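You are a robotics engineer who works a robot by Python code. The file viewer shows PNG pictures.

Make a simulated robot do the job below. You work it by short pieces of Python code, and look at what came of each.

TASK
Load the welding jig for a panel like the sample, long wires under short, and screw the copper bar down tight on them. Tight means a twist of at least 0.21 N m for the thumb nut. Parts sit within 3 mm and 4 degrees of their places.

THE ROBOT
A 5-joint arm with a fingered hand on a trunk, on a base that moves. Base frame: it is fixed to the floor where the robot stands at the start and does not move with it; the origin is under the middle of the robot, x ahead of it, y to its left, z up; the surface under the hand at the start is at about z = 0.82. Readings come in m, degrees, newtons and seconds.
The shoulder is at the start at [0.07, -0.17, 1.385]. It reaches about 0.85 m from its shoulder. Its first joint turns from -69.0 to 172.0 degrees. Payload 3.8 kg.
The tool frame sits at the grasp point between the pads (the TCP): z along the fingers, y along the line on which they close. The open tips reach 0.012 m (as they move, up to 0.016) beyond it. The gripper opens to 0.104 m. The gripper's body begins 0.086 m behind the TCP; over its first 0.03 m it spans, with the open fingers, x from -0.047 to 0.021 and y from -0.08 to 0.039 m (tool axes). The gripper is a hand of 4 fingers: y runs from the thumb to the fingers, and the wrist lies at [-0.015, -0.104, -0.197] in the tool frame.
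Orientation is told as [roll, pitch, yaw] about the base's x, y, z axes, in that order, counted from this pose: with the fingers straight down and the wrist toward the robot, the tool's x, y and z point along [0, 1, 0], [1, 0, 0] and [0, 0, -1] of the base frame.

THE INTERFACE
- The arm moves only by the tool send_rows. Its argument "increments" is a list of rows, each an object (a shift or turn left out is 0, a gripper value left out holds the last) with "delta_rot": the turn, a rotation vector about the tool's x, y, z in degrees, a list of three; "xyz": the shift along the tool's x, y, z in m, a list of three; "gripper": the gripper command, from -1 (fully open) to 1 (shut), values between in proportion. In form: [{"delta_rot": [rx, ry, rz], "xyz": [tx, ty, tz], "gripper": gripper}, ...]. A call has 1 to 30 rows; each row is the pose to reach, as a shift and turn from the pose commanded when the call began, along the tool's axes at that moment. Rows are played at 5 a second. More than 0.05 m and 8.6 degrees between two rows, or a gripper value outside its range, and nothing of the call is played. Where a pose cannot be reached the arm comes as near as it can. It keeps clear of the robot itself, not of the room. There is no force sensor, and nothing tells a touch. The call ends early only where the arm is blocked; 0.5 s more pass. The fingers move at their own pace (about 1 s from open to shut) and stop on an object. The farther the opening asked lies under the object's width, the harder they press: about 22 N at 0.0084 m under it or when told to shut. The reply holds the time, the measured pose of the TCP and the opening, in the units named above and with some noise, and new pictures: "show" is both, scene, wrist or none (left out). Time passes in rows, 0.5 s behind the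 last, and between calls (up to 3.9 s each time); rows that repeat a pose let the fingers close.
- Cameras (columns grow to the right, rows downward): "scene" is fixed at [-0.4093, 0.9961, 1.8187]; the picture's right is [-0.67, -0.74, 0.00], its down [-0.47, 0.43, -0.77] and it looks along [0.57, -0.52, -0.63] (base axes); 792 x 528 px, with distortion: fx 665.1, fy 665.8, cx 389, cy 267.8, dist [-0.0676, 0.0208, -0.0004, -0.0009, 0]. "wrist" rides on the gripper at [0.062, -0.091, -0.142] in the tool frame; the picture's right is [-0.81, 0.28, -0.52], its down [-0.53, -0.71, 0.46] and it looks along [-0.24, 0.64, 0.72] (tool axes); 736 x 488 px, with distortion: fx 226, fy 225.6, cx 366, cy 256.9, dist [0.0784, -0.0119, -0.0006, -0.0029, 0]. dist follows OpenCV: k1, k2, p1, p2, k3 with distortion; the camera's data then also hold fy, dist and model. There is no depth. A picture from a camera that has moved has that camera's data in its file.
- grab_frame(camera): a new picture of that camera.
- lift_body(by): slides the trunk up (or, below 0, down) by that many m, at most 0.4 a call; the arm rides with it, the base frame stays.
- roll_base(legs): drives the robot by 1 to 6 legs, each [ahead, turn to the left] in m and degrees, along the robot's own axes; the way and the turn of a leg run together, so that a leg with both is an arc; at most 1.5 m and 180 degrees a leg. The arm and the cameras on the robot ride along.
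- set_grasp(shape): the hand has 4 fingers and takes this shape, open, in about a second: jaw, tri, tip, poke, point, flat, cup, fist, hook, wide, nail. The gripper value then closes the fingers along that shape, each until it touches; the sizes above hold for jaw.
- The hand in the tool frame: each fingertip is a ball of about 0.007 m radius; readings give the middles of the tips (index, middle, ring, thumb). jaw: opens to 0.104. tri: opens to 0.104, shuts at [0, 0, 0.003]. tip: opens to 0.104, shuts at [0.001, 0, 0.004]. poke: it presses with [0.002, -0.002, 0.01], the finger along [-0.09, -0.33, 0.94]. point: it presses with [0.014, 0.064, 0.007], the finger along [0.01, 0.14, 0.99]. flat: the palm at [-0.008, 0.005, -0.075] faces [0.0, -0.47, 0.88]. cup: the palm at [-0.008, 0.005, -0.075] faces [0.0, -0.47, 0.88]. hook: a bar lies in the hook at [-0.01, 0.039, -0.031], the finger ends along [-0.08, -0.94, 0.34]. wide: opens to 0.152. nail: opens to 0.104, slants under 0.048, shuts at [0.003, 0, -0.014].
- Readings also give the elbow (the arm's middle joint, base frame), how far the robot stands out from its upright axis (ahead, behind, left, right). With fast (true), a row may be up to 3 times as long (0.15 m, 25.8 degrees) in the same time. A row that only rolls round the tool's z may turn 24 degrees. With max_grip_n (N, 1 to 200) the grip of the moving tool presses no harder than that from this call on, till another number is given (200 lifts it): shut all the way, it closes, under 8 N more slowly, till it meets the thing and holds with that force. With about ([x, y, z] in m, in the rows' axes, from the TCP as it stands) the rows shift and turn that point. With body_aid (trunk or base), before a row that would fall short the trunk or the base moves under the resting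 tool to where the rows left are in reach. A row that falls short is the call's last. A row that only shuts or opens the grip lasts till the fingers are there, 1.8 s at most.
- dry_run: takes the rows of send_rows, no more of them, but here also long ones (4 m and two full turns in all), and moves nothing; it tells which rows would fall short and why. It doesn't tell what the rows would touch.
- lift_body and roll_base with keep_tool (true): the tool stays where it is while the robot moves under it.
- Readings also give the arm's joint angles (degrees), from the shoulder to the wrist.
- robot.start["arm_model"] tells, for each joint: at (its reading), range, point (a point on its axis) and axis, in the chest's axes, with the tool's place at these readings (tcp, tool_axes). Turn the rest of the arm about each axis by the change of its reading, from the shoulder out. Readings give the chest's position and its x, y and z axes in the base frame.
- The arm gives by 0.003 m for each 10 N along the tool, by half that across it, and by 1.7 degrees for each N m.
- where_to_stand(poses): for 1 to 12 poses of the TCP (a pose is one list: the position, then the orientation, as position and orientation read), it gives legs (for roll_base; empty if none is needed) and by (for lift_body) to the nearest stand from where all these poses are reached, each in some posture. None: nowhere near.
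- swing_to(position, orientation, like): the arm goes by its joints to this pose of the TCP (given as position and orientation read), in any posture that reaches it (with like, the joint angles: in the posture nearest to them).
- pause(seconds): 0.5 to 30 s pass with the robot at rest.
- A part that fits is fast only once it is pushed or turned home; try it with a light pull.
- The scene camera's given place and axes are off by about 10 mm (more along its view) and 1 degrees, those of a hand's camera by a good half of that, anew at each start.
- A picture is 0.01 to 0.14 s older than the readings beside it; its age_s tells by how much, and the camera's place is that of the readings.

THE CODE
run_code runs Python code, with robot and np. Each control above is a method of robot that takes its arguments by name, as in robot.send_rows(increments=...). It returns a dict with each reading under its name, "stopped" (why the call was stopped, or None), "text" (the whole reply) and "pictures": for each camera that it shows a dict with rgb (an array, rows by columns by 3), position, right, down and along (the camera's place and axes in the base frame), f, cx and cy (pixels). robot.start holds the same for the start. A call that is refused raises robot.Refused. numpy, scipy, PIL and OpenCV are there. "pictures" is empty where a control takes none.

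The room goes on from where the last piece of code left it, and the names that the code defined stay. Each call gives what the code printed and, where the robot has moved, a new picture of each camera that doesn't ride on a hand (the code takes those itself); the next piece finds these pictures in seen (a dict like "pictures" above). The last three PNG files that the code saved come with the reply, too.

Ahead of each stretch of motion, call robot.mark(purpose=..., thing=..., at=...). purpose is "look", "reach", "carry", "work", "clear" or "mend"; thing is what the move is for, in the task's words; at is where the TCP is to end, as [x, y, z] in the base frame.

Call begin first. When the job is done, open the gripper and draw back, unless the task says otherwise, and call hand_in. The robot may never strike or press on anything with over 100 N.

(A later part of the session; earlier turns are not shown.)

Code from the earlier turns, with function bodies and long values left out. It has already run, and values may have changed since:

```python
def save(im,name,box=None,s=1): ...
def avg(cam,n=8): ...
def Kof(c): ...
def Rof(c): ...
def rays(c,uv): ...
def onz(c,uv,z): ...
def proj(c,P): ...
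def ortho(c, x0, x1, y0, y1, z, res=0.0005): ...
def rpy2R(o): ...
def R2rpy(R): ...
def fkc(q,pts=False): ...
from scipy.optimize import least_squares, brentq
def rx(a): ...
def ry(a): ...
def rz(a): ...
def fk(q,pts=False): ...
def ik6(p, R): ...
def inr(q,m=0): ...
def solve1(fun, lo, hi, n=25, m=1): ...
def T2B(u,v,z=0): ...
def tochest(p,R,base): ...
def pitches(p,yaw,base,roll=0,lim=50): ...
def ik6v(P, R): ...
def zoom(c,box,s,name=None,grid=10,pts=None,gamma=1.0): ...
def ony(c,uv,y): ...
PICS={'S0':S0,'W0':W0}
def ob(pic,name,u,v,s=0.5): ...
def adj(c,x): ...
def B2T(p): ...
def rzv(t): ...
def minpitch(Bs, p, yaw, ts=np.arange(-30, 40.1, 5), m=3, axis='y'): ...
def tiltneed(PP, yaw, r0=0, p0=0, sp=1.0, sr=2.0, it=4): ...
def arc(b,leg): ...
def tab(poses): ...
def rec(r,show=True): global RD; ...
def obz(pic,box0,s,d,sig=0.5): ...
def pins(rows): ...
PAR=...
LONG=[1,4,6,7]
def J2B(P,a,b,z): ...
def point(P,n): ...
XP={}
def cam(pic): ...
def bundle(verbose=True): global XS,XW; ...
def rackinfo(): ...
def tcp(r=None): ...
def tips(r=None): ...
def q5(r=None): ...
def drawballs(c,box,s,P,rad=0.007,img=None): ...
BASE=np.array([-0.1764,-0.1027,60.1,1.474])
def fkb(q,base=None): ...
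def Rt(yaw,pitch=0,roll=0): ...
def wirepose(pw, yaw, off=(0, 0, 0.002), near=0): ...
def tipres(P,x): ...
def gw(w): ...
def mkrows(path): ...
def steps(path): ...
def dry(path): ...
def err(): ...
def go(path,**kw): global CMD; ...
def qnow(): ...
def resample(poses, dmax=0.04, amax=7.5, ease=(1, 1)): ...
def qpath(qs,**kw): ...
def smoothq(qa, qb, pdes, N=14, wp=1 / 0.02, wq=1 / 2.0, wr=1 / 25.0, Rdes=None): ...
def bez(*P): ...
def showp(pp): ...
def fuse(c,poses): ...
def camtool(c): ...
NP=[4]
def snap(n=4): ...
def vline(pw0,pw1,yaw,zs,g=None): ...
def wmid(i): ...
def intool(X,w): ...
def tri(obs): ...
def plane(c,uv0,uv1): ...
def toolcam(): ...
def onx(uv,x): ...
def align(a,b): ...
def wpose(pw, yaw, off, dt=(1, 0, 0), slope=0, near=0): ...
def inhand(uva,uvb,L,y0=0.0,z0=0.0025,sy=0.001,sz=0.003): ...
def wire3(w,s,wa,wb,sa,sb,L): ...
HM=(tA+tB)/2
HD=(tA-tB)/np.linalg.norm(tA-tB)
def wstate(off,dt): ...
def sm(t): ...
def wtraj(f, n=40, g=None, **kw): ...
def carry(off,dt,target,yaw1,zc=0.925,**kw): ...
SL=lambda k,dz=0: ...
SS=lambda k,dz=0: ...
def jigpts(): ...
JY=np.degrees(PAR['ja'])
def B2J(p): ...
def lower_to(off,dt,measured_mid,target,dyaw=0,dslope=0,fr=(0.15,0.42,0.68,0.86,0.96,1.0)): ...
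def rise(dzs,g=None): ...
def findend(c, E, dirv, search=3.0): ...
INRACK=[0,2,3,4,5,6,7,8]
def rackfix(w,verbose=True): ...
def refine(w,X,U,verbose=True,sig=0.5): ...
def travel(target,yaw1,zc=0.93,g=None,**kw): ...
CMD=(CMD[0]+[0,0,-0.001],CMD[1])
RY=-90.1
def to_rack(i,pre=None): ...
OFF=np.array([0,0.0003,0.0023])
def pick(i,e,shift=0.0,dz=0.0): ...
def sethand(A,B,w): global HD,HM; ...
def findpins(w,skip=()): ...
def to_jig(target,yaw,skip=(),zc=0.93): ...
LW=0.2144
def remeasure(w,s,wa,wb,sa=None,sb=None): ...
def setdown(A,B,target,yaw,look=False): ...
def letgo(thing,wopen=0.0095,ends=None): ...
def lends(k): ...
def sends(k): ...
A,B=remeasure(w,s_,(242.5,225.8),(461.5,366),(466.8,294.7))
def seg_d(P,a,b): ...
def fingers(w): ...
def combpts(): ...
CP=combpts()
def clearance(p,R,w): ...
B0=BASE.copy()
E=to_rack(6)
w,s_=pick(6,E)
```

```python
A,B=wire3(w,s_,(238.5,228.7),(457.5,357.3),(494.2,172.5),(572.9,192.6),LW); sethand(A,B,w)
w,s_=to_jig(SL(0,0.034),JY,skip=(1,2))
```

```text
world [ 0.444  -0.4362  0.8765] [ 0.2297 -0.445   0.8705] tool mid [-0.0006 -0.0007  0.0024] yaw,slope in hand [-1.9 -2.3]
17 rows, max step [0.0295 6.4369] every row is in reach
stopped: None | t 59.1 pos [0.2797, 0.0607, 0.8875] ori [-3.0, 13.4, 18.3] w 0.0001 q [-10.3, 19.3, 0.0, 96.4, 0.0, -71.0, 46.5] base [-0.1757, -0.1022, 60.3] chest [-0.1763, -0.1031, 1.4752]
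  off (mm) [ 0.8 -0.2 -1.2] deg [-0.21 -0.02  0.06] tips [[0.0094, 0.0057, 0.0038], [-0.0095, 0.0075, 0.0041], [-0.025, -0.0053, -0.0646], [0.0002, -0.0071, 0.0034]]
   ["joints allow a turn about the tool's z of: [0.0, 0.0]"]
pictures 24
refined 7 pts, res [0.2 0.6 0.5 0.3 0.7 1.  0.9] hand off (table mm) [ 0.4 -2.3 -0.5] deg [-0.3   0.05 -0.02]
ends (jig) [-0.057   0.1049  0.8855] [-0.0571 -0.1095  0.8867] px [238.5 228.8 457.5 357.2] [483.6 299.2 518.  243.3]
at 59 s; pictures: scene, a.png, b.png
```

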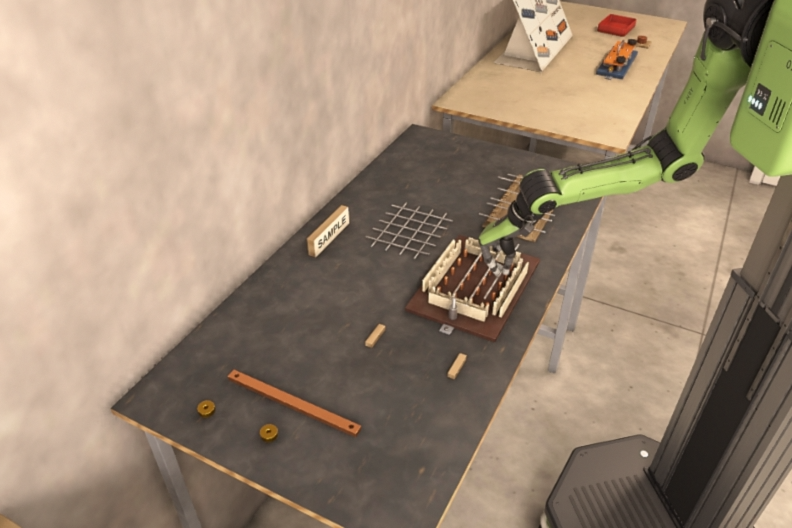

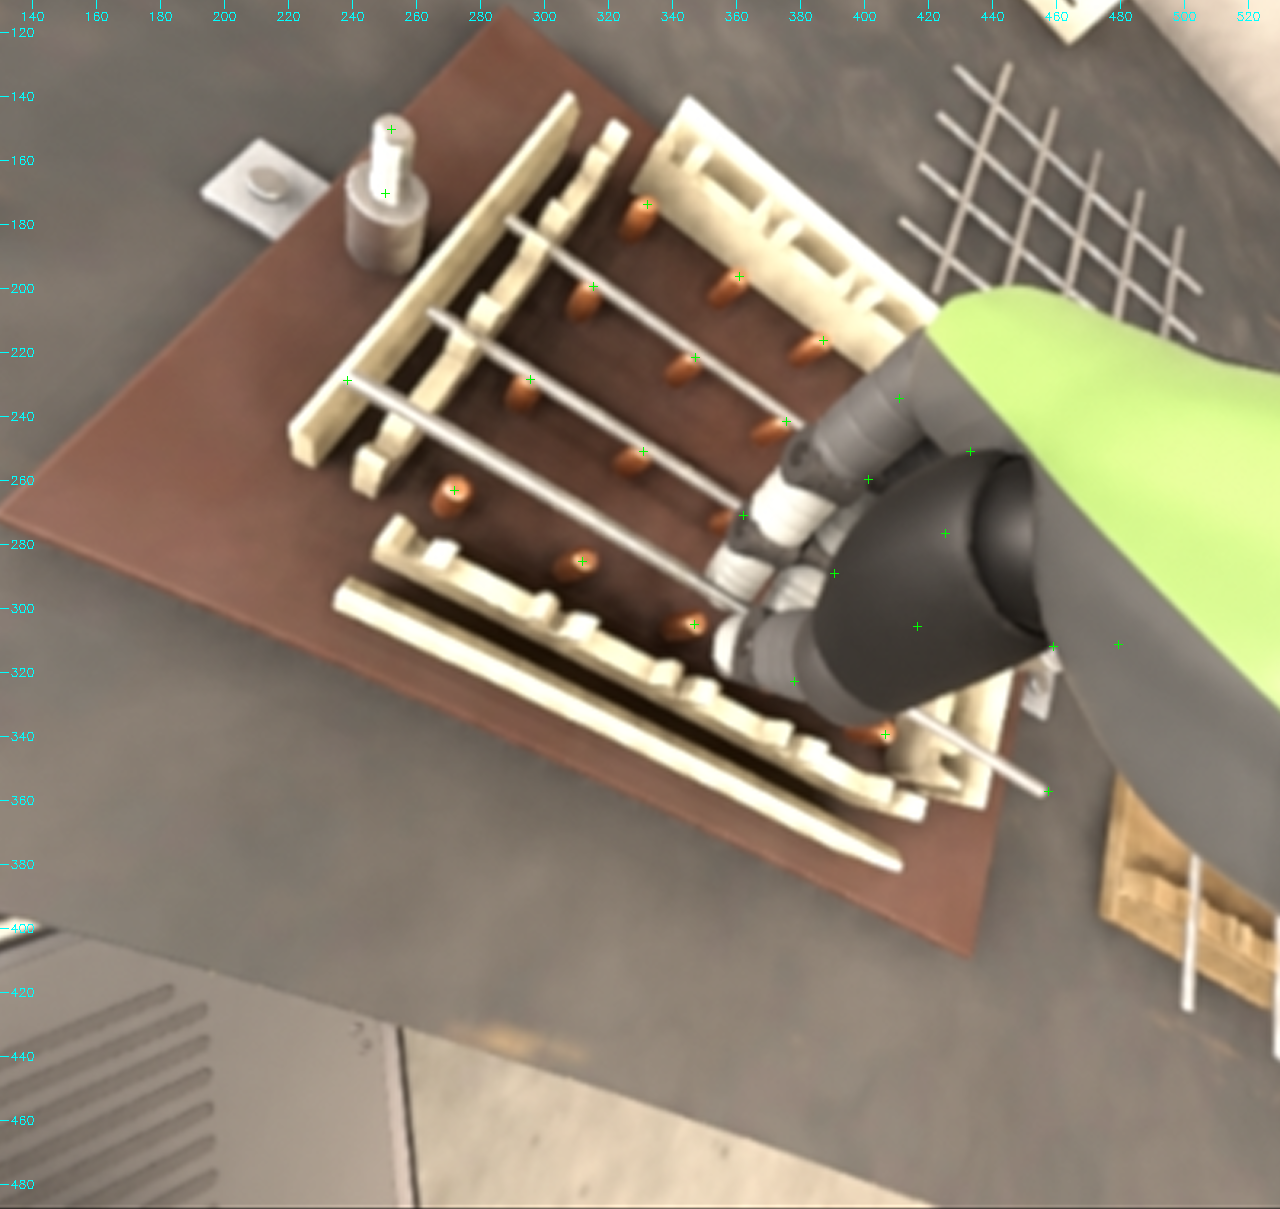

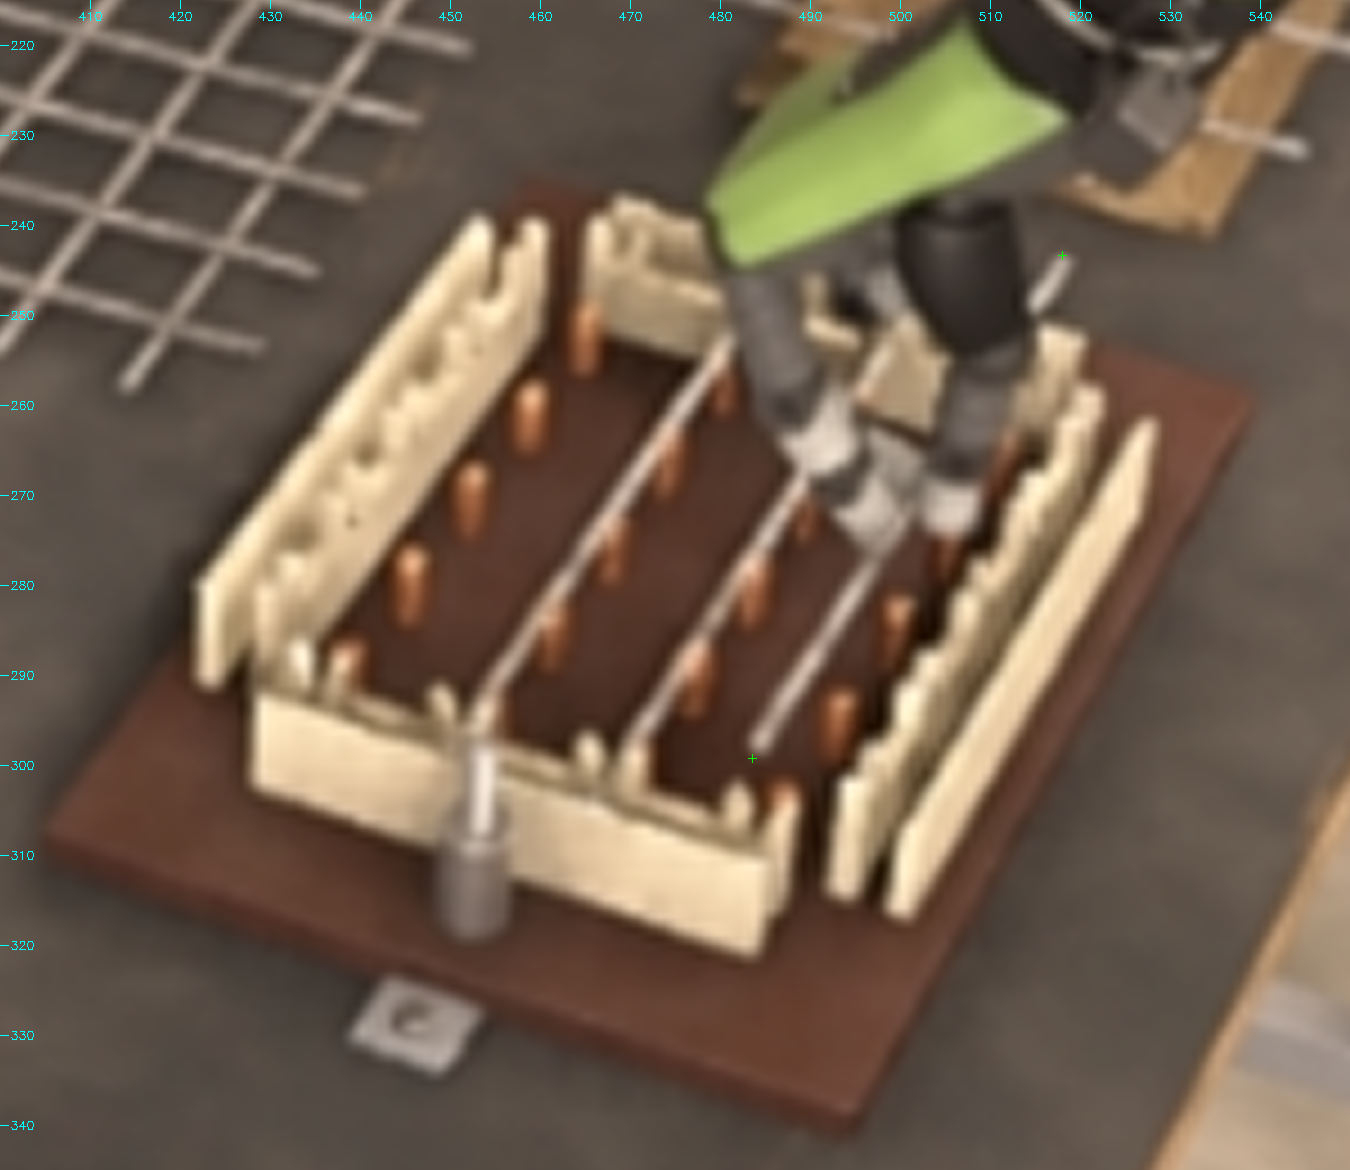

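```python
A,B=remeasure(w,s_,(238.3,227.6),(457,358),(484.2,298.3),(518.4,244))
tg=SL(0,0.018)+T2B(0.001,0,0)
s=wpose(tg,JY,HM,HD); print('clear',clearance(s[0],s[1],0.0),clearance(s[0],s[1],0.007))
setdown(A,B,tg,JY)
w,s_=letgo('long wire',wopen=0.0075,ends=lends(0)+lends(1)+lends(2))
```

```text
ends (jig) [-0.0573  0.1048  0.888 ] [-0.0579 -0.1096  0.8857] in hand [-0.0008 -0.0014  0.0018] [-2.  -3.3]
clear 0.003358221534945381 0.00068485170504466
dyaw 0.15 dslope -0.62
stopped: None | t 60.5 pos [0.2789, 0.0631, 0.8722] ori [-3.4, 14.9, 18.1] w 0.0001 q [-8.5, 18.1, 0.0, 91.9, 0.0, -69.5, 45.3] base [-0.1757, -0.1022, 60.3] chest [-0.1765, -0.1029, 1.4752]
  off (mm) [-0.3 -0.4 -0.2] deg [ 0.07  0.03 -0.21] tips [[0.0094, 0.0057, 0.0038], [-0.0095, 0.0075, 0.0041], [-0.025, -0.0053, -0.0646], [0.0002, -0.0071, 0.0034]]
   ["joints allow a turn about the tool's z of: [0.0, 0.0]"]
stopped: None | t 62.6 pos [0.2791, 0.0624, 0.9053] ori [-3.5, 13.5, 18.6] w 0.0056 q [-10.1, 19.5, 0.0, 99.5, 0.0, -74.4, 46.1] base [-0.1757, -0.1022, 60.3] chest [-0.1766, -0.1031, 1.4752]
  off (mm) [-0.1 -1.1  0.9] deg [-0.1   0.17  0.23] tips [[0.0089, 0.0115, 0.0045], [-0.0083, 0.0109, 0.0037], [-0.0254, -0.007, -0.0558], [-0.0011, -0.0112, 0.0029]]
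   ["joints allow a turn about the tool's z of: [0.0, 0.0]"]
pictures 25
at 63 s; pictures: scene, a.png, b.png
```

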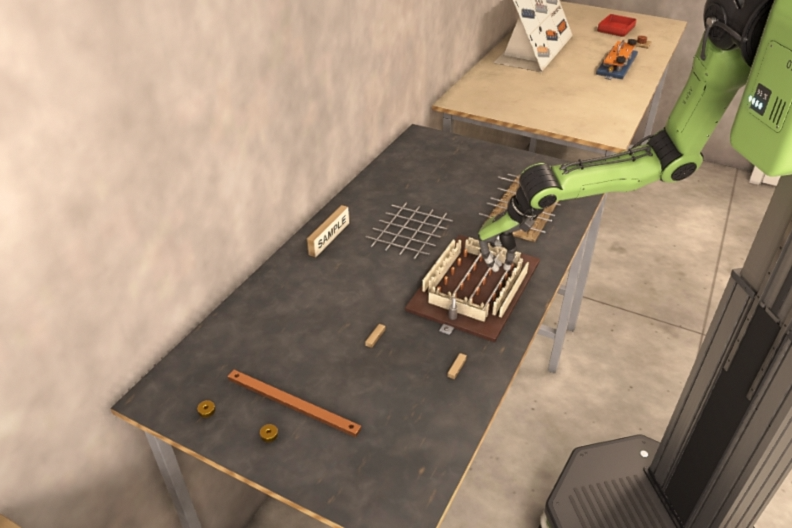

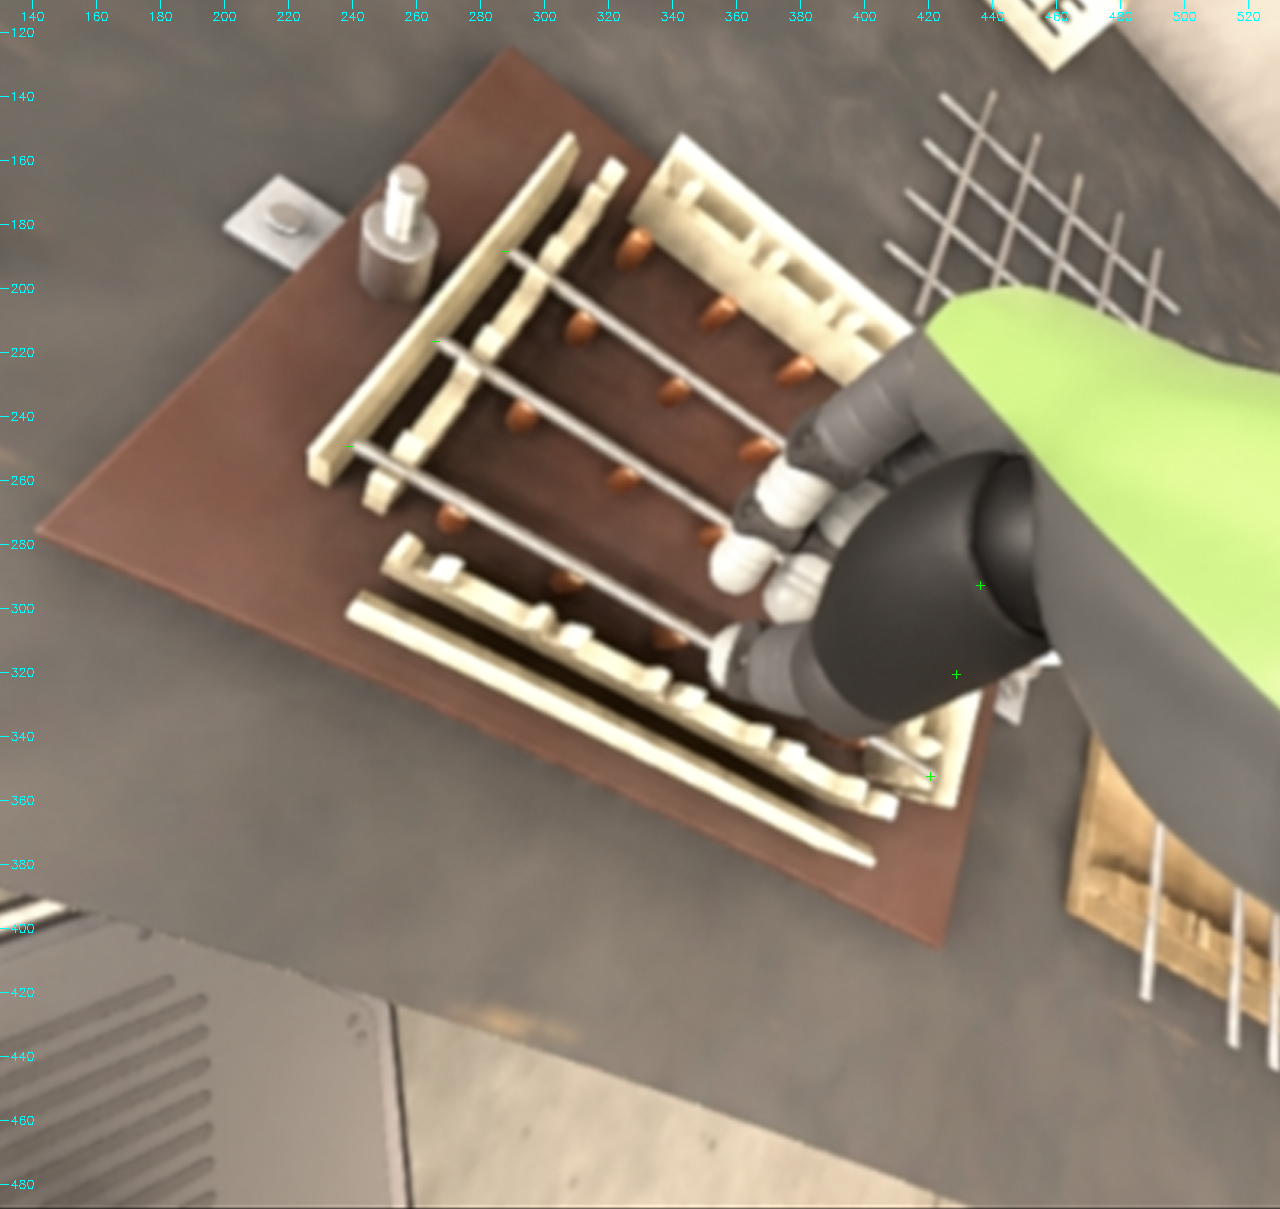

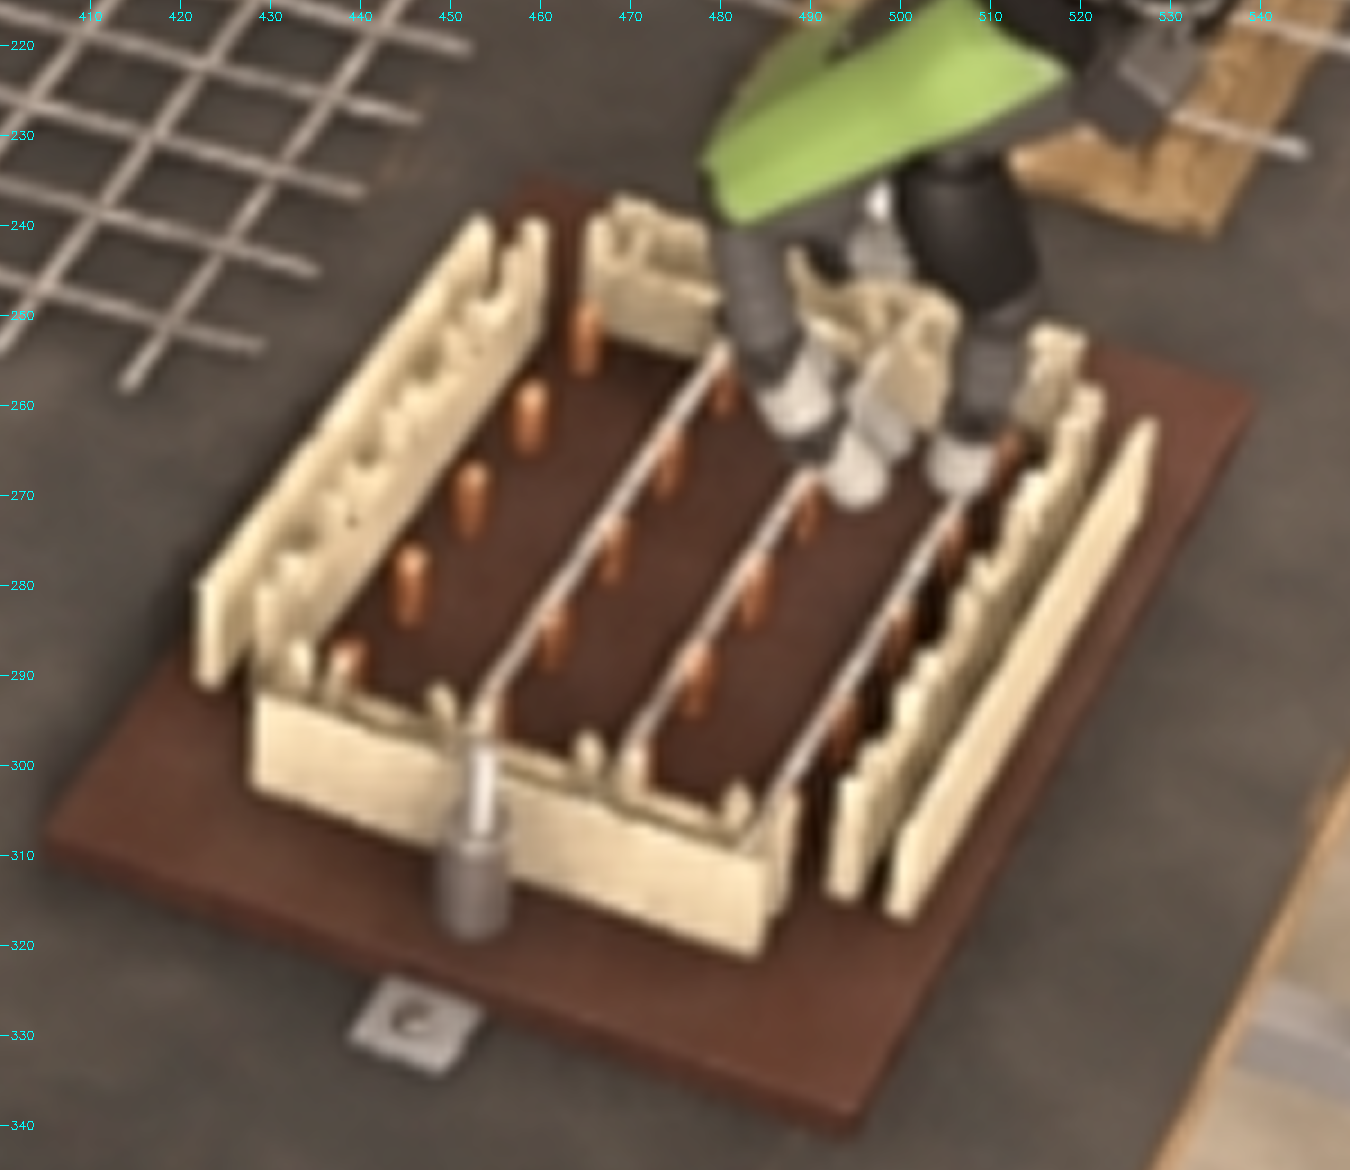

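```python
def to_rack(i,wo=0.0107):
    robot.mark(purpose='reach',thing='long wire' if i in LONG else 'short wire',at=wmid(i).tolist())
    path=travel(wmid(i)+[0,0,0.024],RY,zc=0.925,g=gw(wo)); r=dry(path)
    assert 'would fall short' not in r
    go(path); w,s=snap(4); e=rackfix(w)
    zoom(PICS[w],(150,130,500,420),3.5,'a.png',20,proj(cam(w),[point(PAR,f'w{k}{x}') for k in INRACK for x in 'ab'])); return e
E=to_rack(7)
assert np.linalg.norm(E)<0.003
DEST=SL(3,0.025)
w,s_=pick(7,E)
```

```text
15 rows, max step [0.0352 7.1953] every row is in reach
stopped: None | t 66.1 pos [0.4808, -0.3192, 0.8726] ori [0.0, -15.1, -69.6] w 0.0088 q [-6.2, 42.3, 0.0, 42.9, 0.0, -68.7, 121.8] base [-0.1757, -0.1022, 60.3] chest [-0.1764, -0.1029, 1.4752]
  off (mm) [ 0.9 -0.8 -0.2] deg [-0.02 -0.01 -0.1 ] tips [[0.0098, 0.013, 0.0042], [-0.0091, 0.013, 0.0036], [-0.025, -0.0067, -0.0545], [-0.0002, -0.0144, 0.0023]]
   ["joints allow a turn about the tool's z of: [10.0, 0.0]"]
pictures 26
refined 6 pts, res [0.3 0.1 0.2 0.3 0.6 0.2] hand off (table mm) [ 0.6 -1.8 -0.7] deg [-0.06  0.15 -0.2 ]
stopped: None | t 68.3 pos [0.4792, -0.319, 0.8494] ori [-0.2, -11.7, -69.5] w 0.0012 q [-1.2, 40.8, 0.0, 32.9, 0.0, -60.9, 119.4] base [-0.1758, -0.1022, 60.3] chest [-0.1764, -0.1019, 1.4753]
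  off (mm) [ 0.5 -1.9 -0.1] deg [-0.05  0.19 -0.04] tips [[0.0085, 0.0083, 0.0026], [-0.0076, 0.0081, 0.0038], [-0.0243, -0.0069, -0.0594], [-0.0008, -0.0071, 0.0027]]
   ["joints allow a turn about the tool's z of: [10.0, -10.0]"]
stopped: None | t 69.5 pos [0.4783, -0.3166, 0.8763] ori [0.1, -15.5, -69.5] w 0.0013 q [-7.3, 42.4, 0.0, 45.3, 0.0, -70.5, 122.5] base [-0.1757, -0.1022, 60.3] chest [-0.1769, -0.1015, 1.4753]
  off (mm) [-0.3  0.3  0.8] deg [-0.02 -0.11  0.03] tips [[0.0094, 0.0071, 0.0043], [-0.0076, 0.0081, 0.0038], [-0.0253, -0.0044, -0.0636], [-0.0003, -0.0078, 0.0036]]
   ["joints allow a turn about the tool's z of: [20.0, 0.0]"]
pictures 27
refined 3 pts, res [0.1 0.4 0.3] hand off (table mm) [ 0.9  0.4 -0.6] deg [-0.02 -0.04 -0.02]
at 70 s; pictures: scene, a.png, b.png
```

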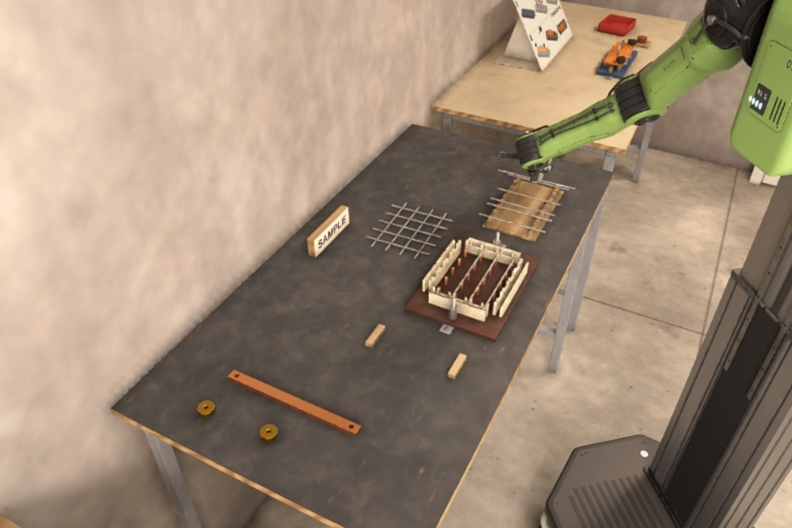

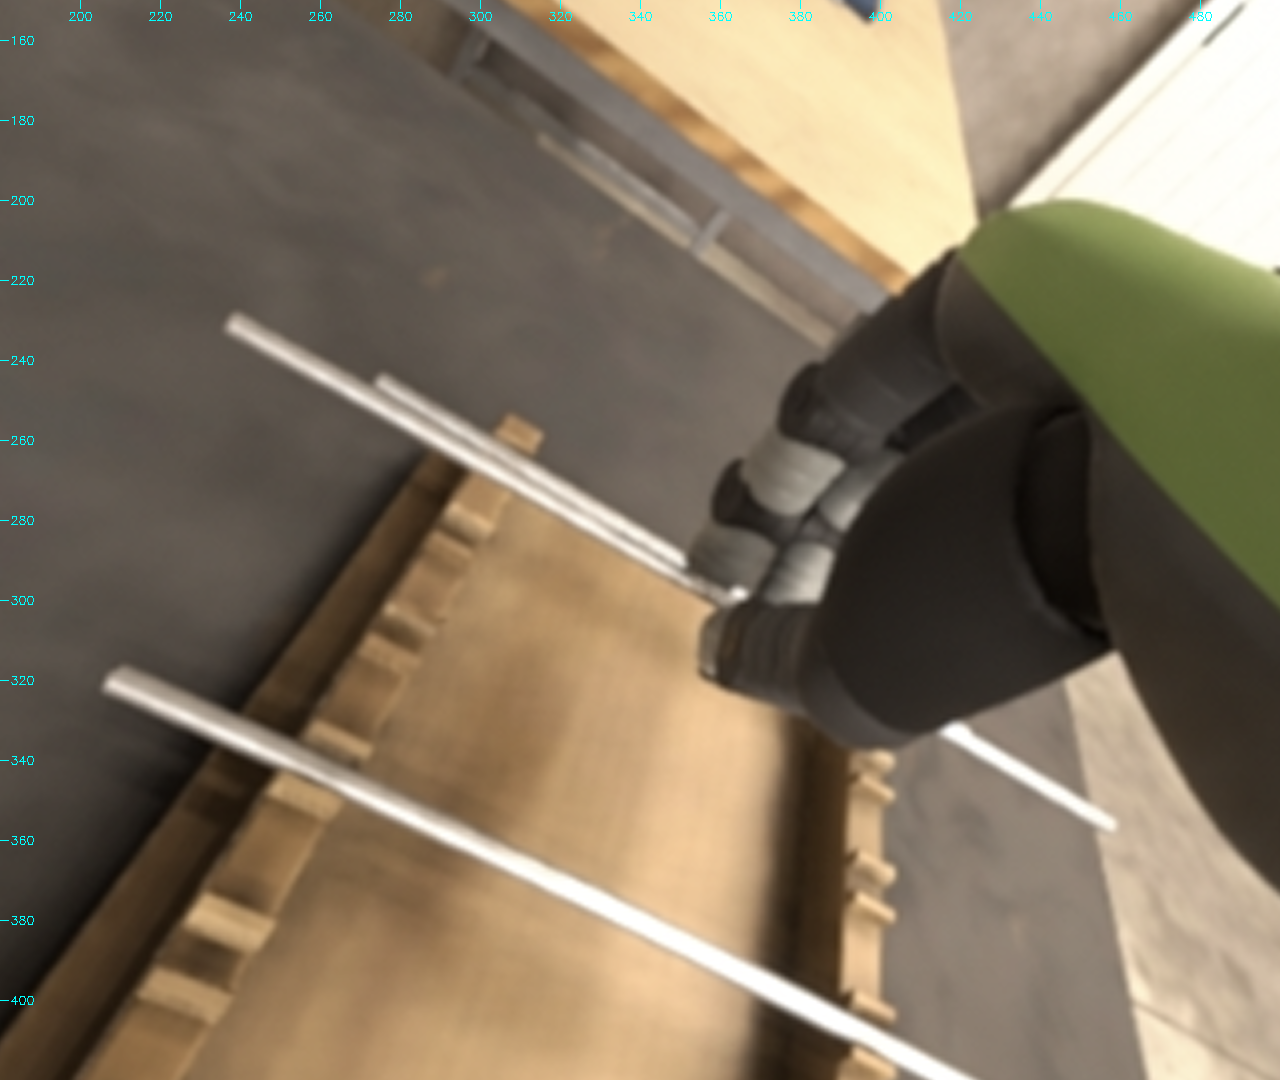

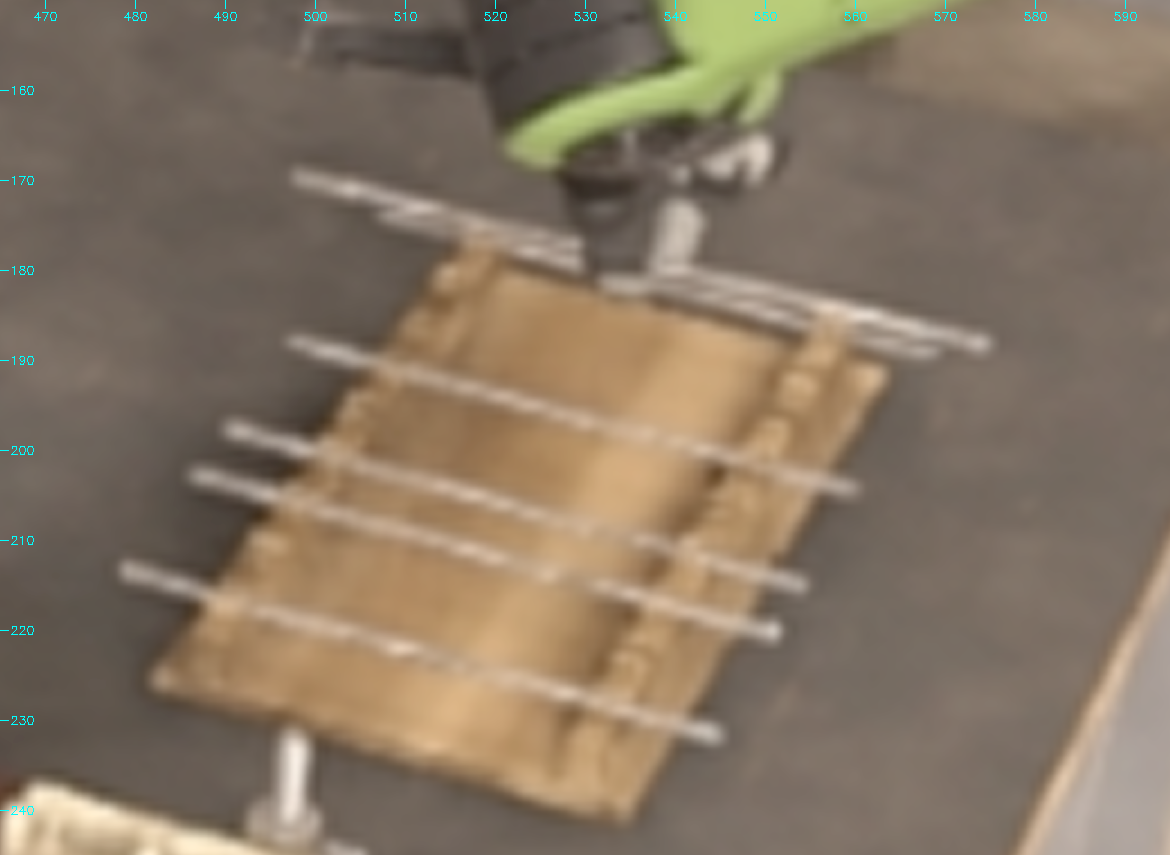

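```python
A,B=wire3(w,s_,(237.2,230.2),(458.7,356.7),(497.3,169.4),(575.1,188.3),LW); sethand(A,B,w)
w,s_=to_jig(SL(3,0.038),JY,skip=(0,1,2))
```

```text
world [ 0.4446 -0.4615  0.8727] [ 0.2302 -0.4686  0.8707] tool mid [-0.     -0.0005  0.0031] yaw,slope in hand [-1.8 -1. ]
17 rows, max step [0.0299 6.4657] every row is in reach
stopped: None | t 73.3 pos [0.386, 0.1002, 0.8925] ori [-1.2, 4.4, 18.5] w 0.0005 q [1.2, 23.5, 0.0, 80.2, 0.0, -58.2, 45.7] base [-0.1757, -0.1022, 60.3] chest [-0.1766, -0.1015, 1.4753]
  off (mm) [-0.3  0.4 -1.2] deg [-0.06  0.04  0.07] tips [[0.0094, 0.0071, 0.0043], [-0.0086, 0.0078, 0.004], [-0.0253, -0.0044, -0.0636], [-0.0003, -0.0078, 0.0036]]
   ["joints allow a turn about the tool's z of: [0.0, 0.0]"]
pictures 28
refined 5 pts, res [0.7 0.4 0.2 0.6 0.4] hand off (table mm) [ 0.4 -0.6  0.1] deg [-0.1  -0.01 -0.05]
ends (jig) [0.0579 0.1066 0.8906] [ 0.0577 -0.1078  0.8909] px [237.3 230.3 458.6 356.7] [433.4 281.3 471.8 228.6]
at 73 s; pictures: scene, a.png, b.png
```

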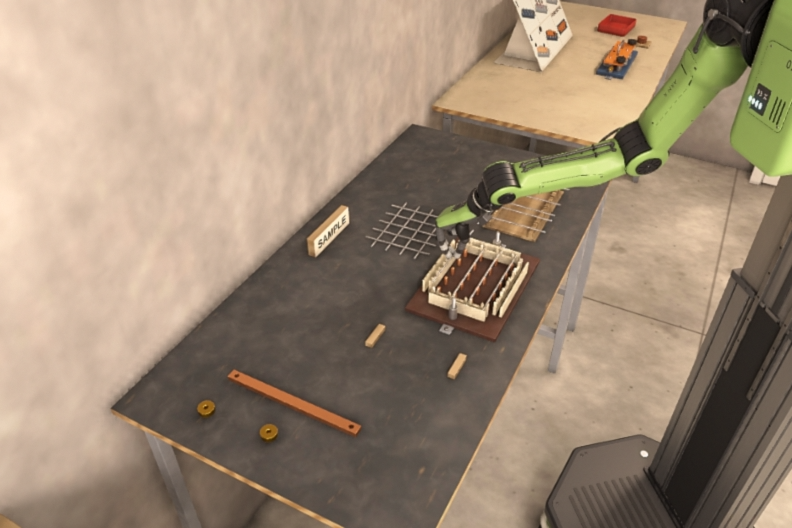

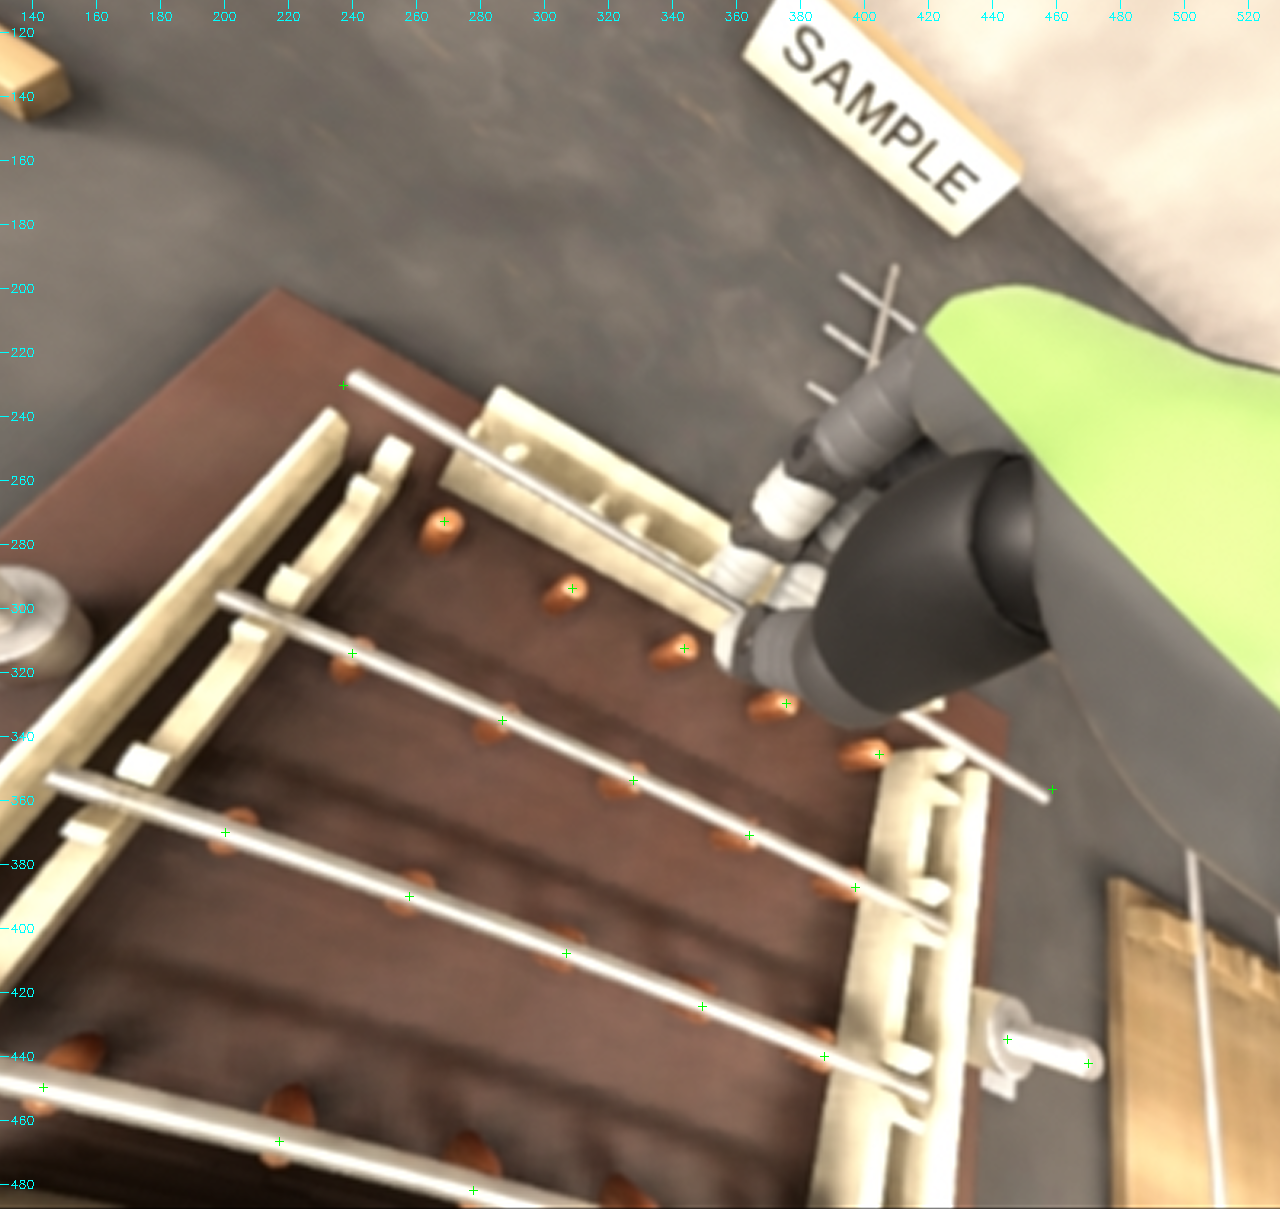

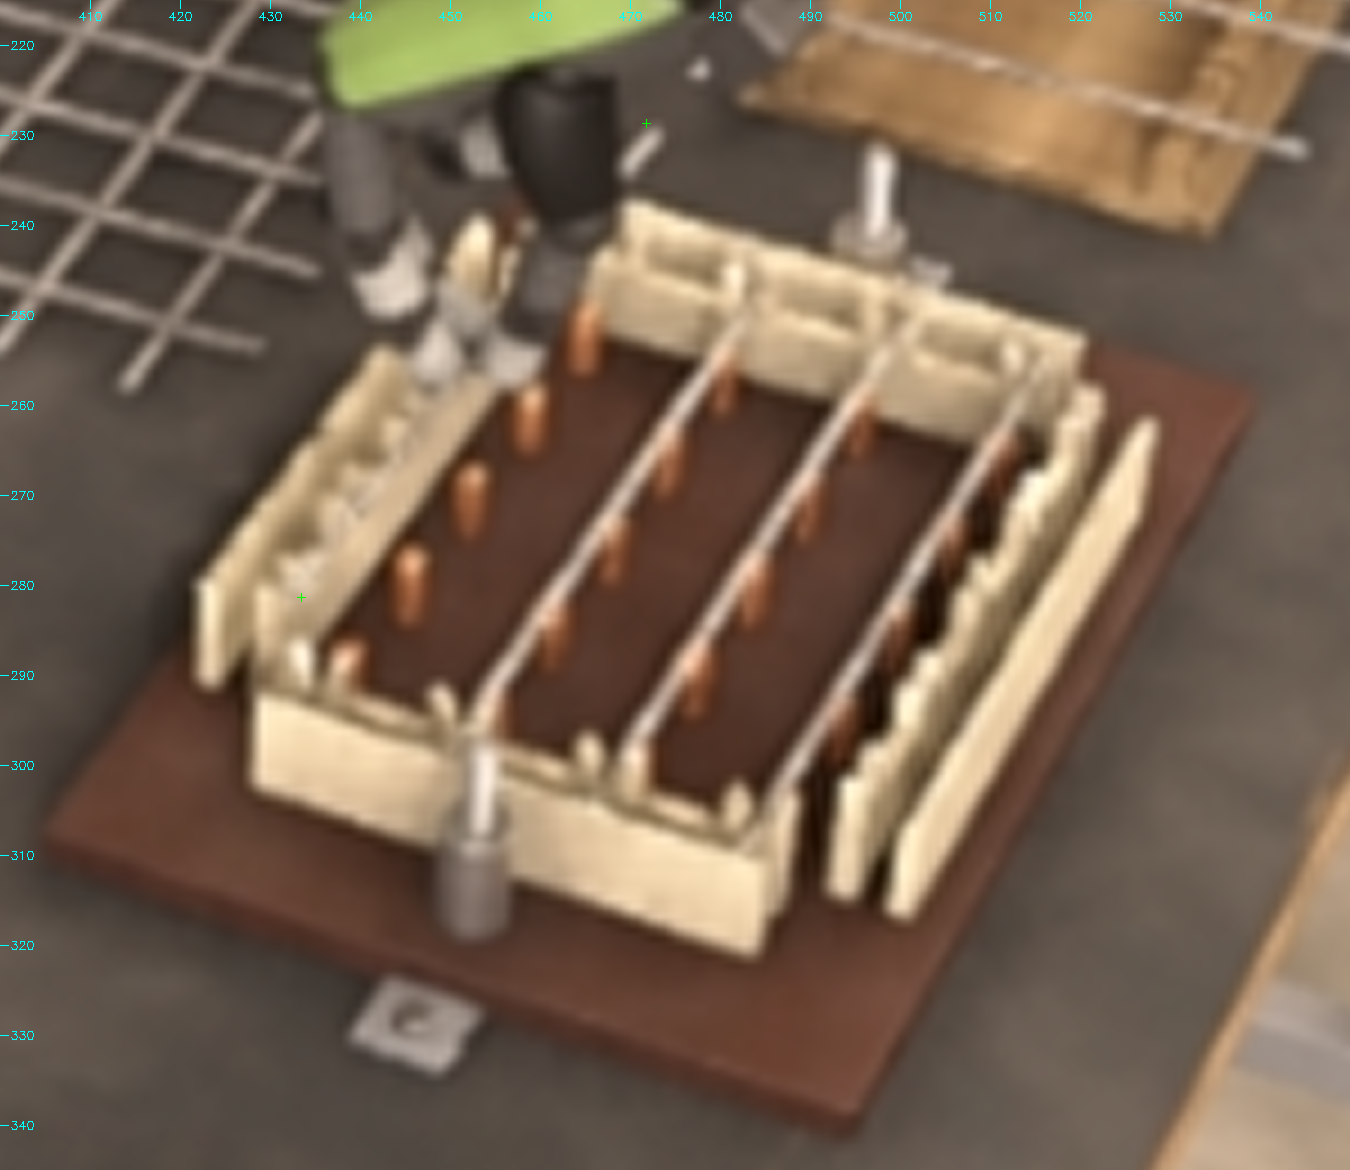

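```python
def diffpic(a,b,box,s,name,gain=3):
    A_=a['rgb'].astype(float); B_=b['rgb'].astype(float); k=A_[380:450,330:420].mean((0,1))/B_[380:450,330:420].mean((0,1))
    zoom(np.clip(128+gain*(A_-B_*k),0,255).astype(np.uint8),box,s,name,10)
PICS[s_]=avg('scene',12)
diffpic(PICS[s_],PICS['S27'],(410,215,500,305),12,'a.png')
```

```text
at 73 s; pictures: a.png
```

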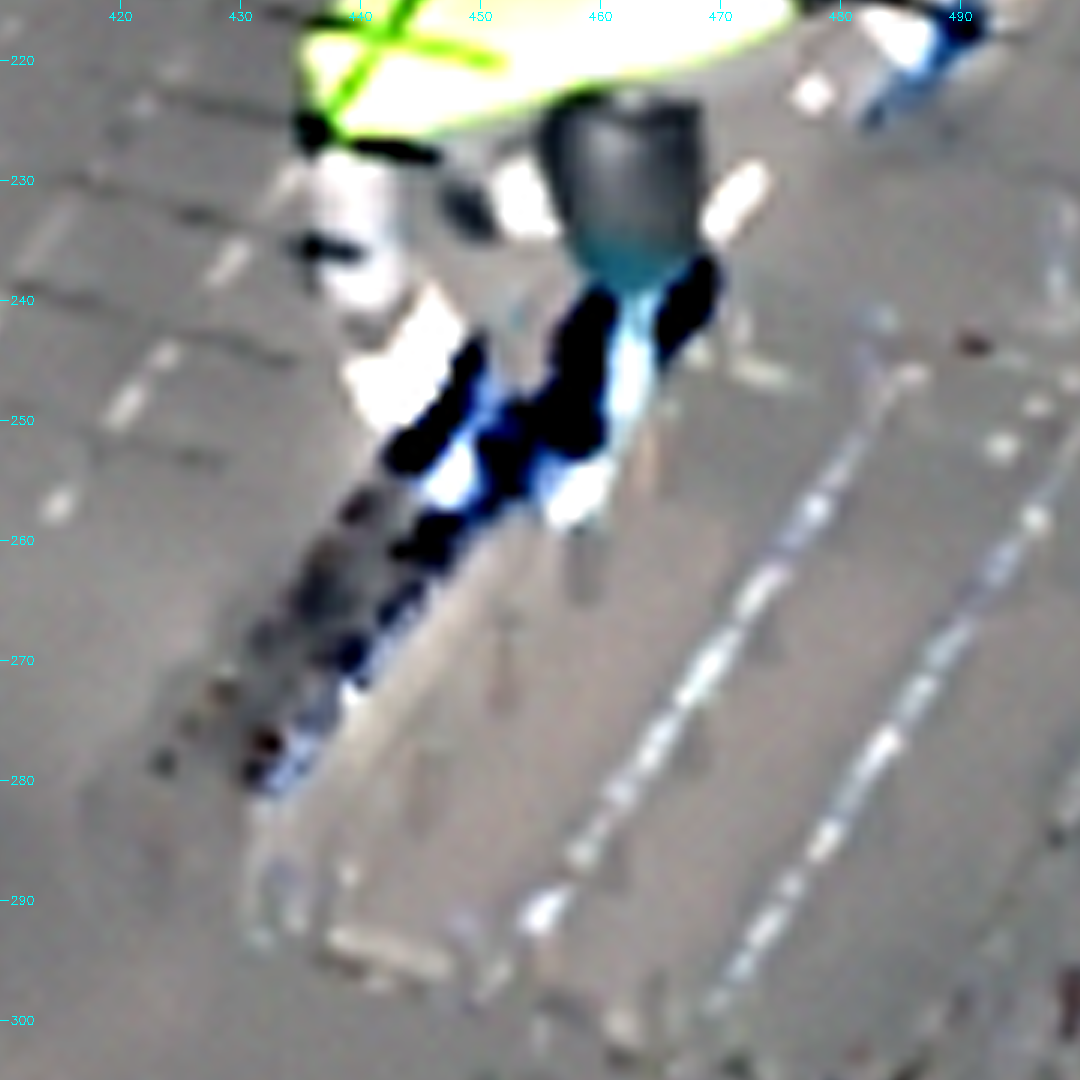

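```python
A,B=remeasure(w,s_,(239.3,227.2),(457.3,360),(432.3,280.8),(473.2,229.4))
A,B=remeasure(w,s_,(239.3,227.2),(457.3,360),(432.3,280.8),(473.2,229.4))
for dz in (0.022,0.024,0.026):
    s=wpose(SL(3,dz)+T2B(-0.0005,0,0),JY,HM,HD); print(dz,'clear',clearance(s[0],s[1],0.0),clearance(s[0],s[1],0.007))
tg=SL(3,0.0245)+T2B(-0.0005,0,0)
setdown(A,B,tg,JY,look=True)
print(proj(cam(f'W{NP[0]-1}'),[tg+T2B(0.0006,0.1072,0),tg-T2B(0.0006,0.1072,0)]))
```

```text
ends (jig) [0.0604 0.1068 0.8911] [ 0.0546 -0.1076  0.8899] in hand [ 0.0002 -0.0008  0.0034] [-0.4 -1.5]
ends (jig) [0.0604 0.1068 0.891 ] [ 0.0545 -0.1075  0.8899] in hand [ 0.0002 -0.0008  0.0034] [-0.3 -1.5]
0.022 clear -0.0005730390191505908 -0.0026530572873352913
0.024 clear 0.001146065903559603 -0.0009342694865217601
0.026 clear 0.002861657082040299 0.000781291986370068
dyaw 1.6 dslope -0.3
stopped: None | t 74.6 pos [0.3853, 0.1003, 0.8814] ori [-1.3, 4.4, 20.0] w 0.0004 q [1.5, 22.9, 0.0, 77.2, 0.0, -55.0, 43.9] base [-0.1757, -0.1022, 60.3] chest [-0.1766, -0.1014, 1.4753]
  off (mm) [-0.4  0.3  1.1] deg [ 0.2  -0.12 -0.02] tips [[0.0094, 0.0071, 0.0043], [-0.0086, 0.0078, 0.004], [-0.0253, -0.0044, -0.0636], [-0.0003, -0.0078, 0.0036]]
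   ["joints allow a turn about the tool's z of: [0.0, 0.0]"]
pictures 29
[[240.1268 228.4368]
 [457.9661 360.7272]]
at 75 s; pictures: scene, a.png, b.png
```

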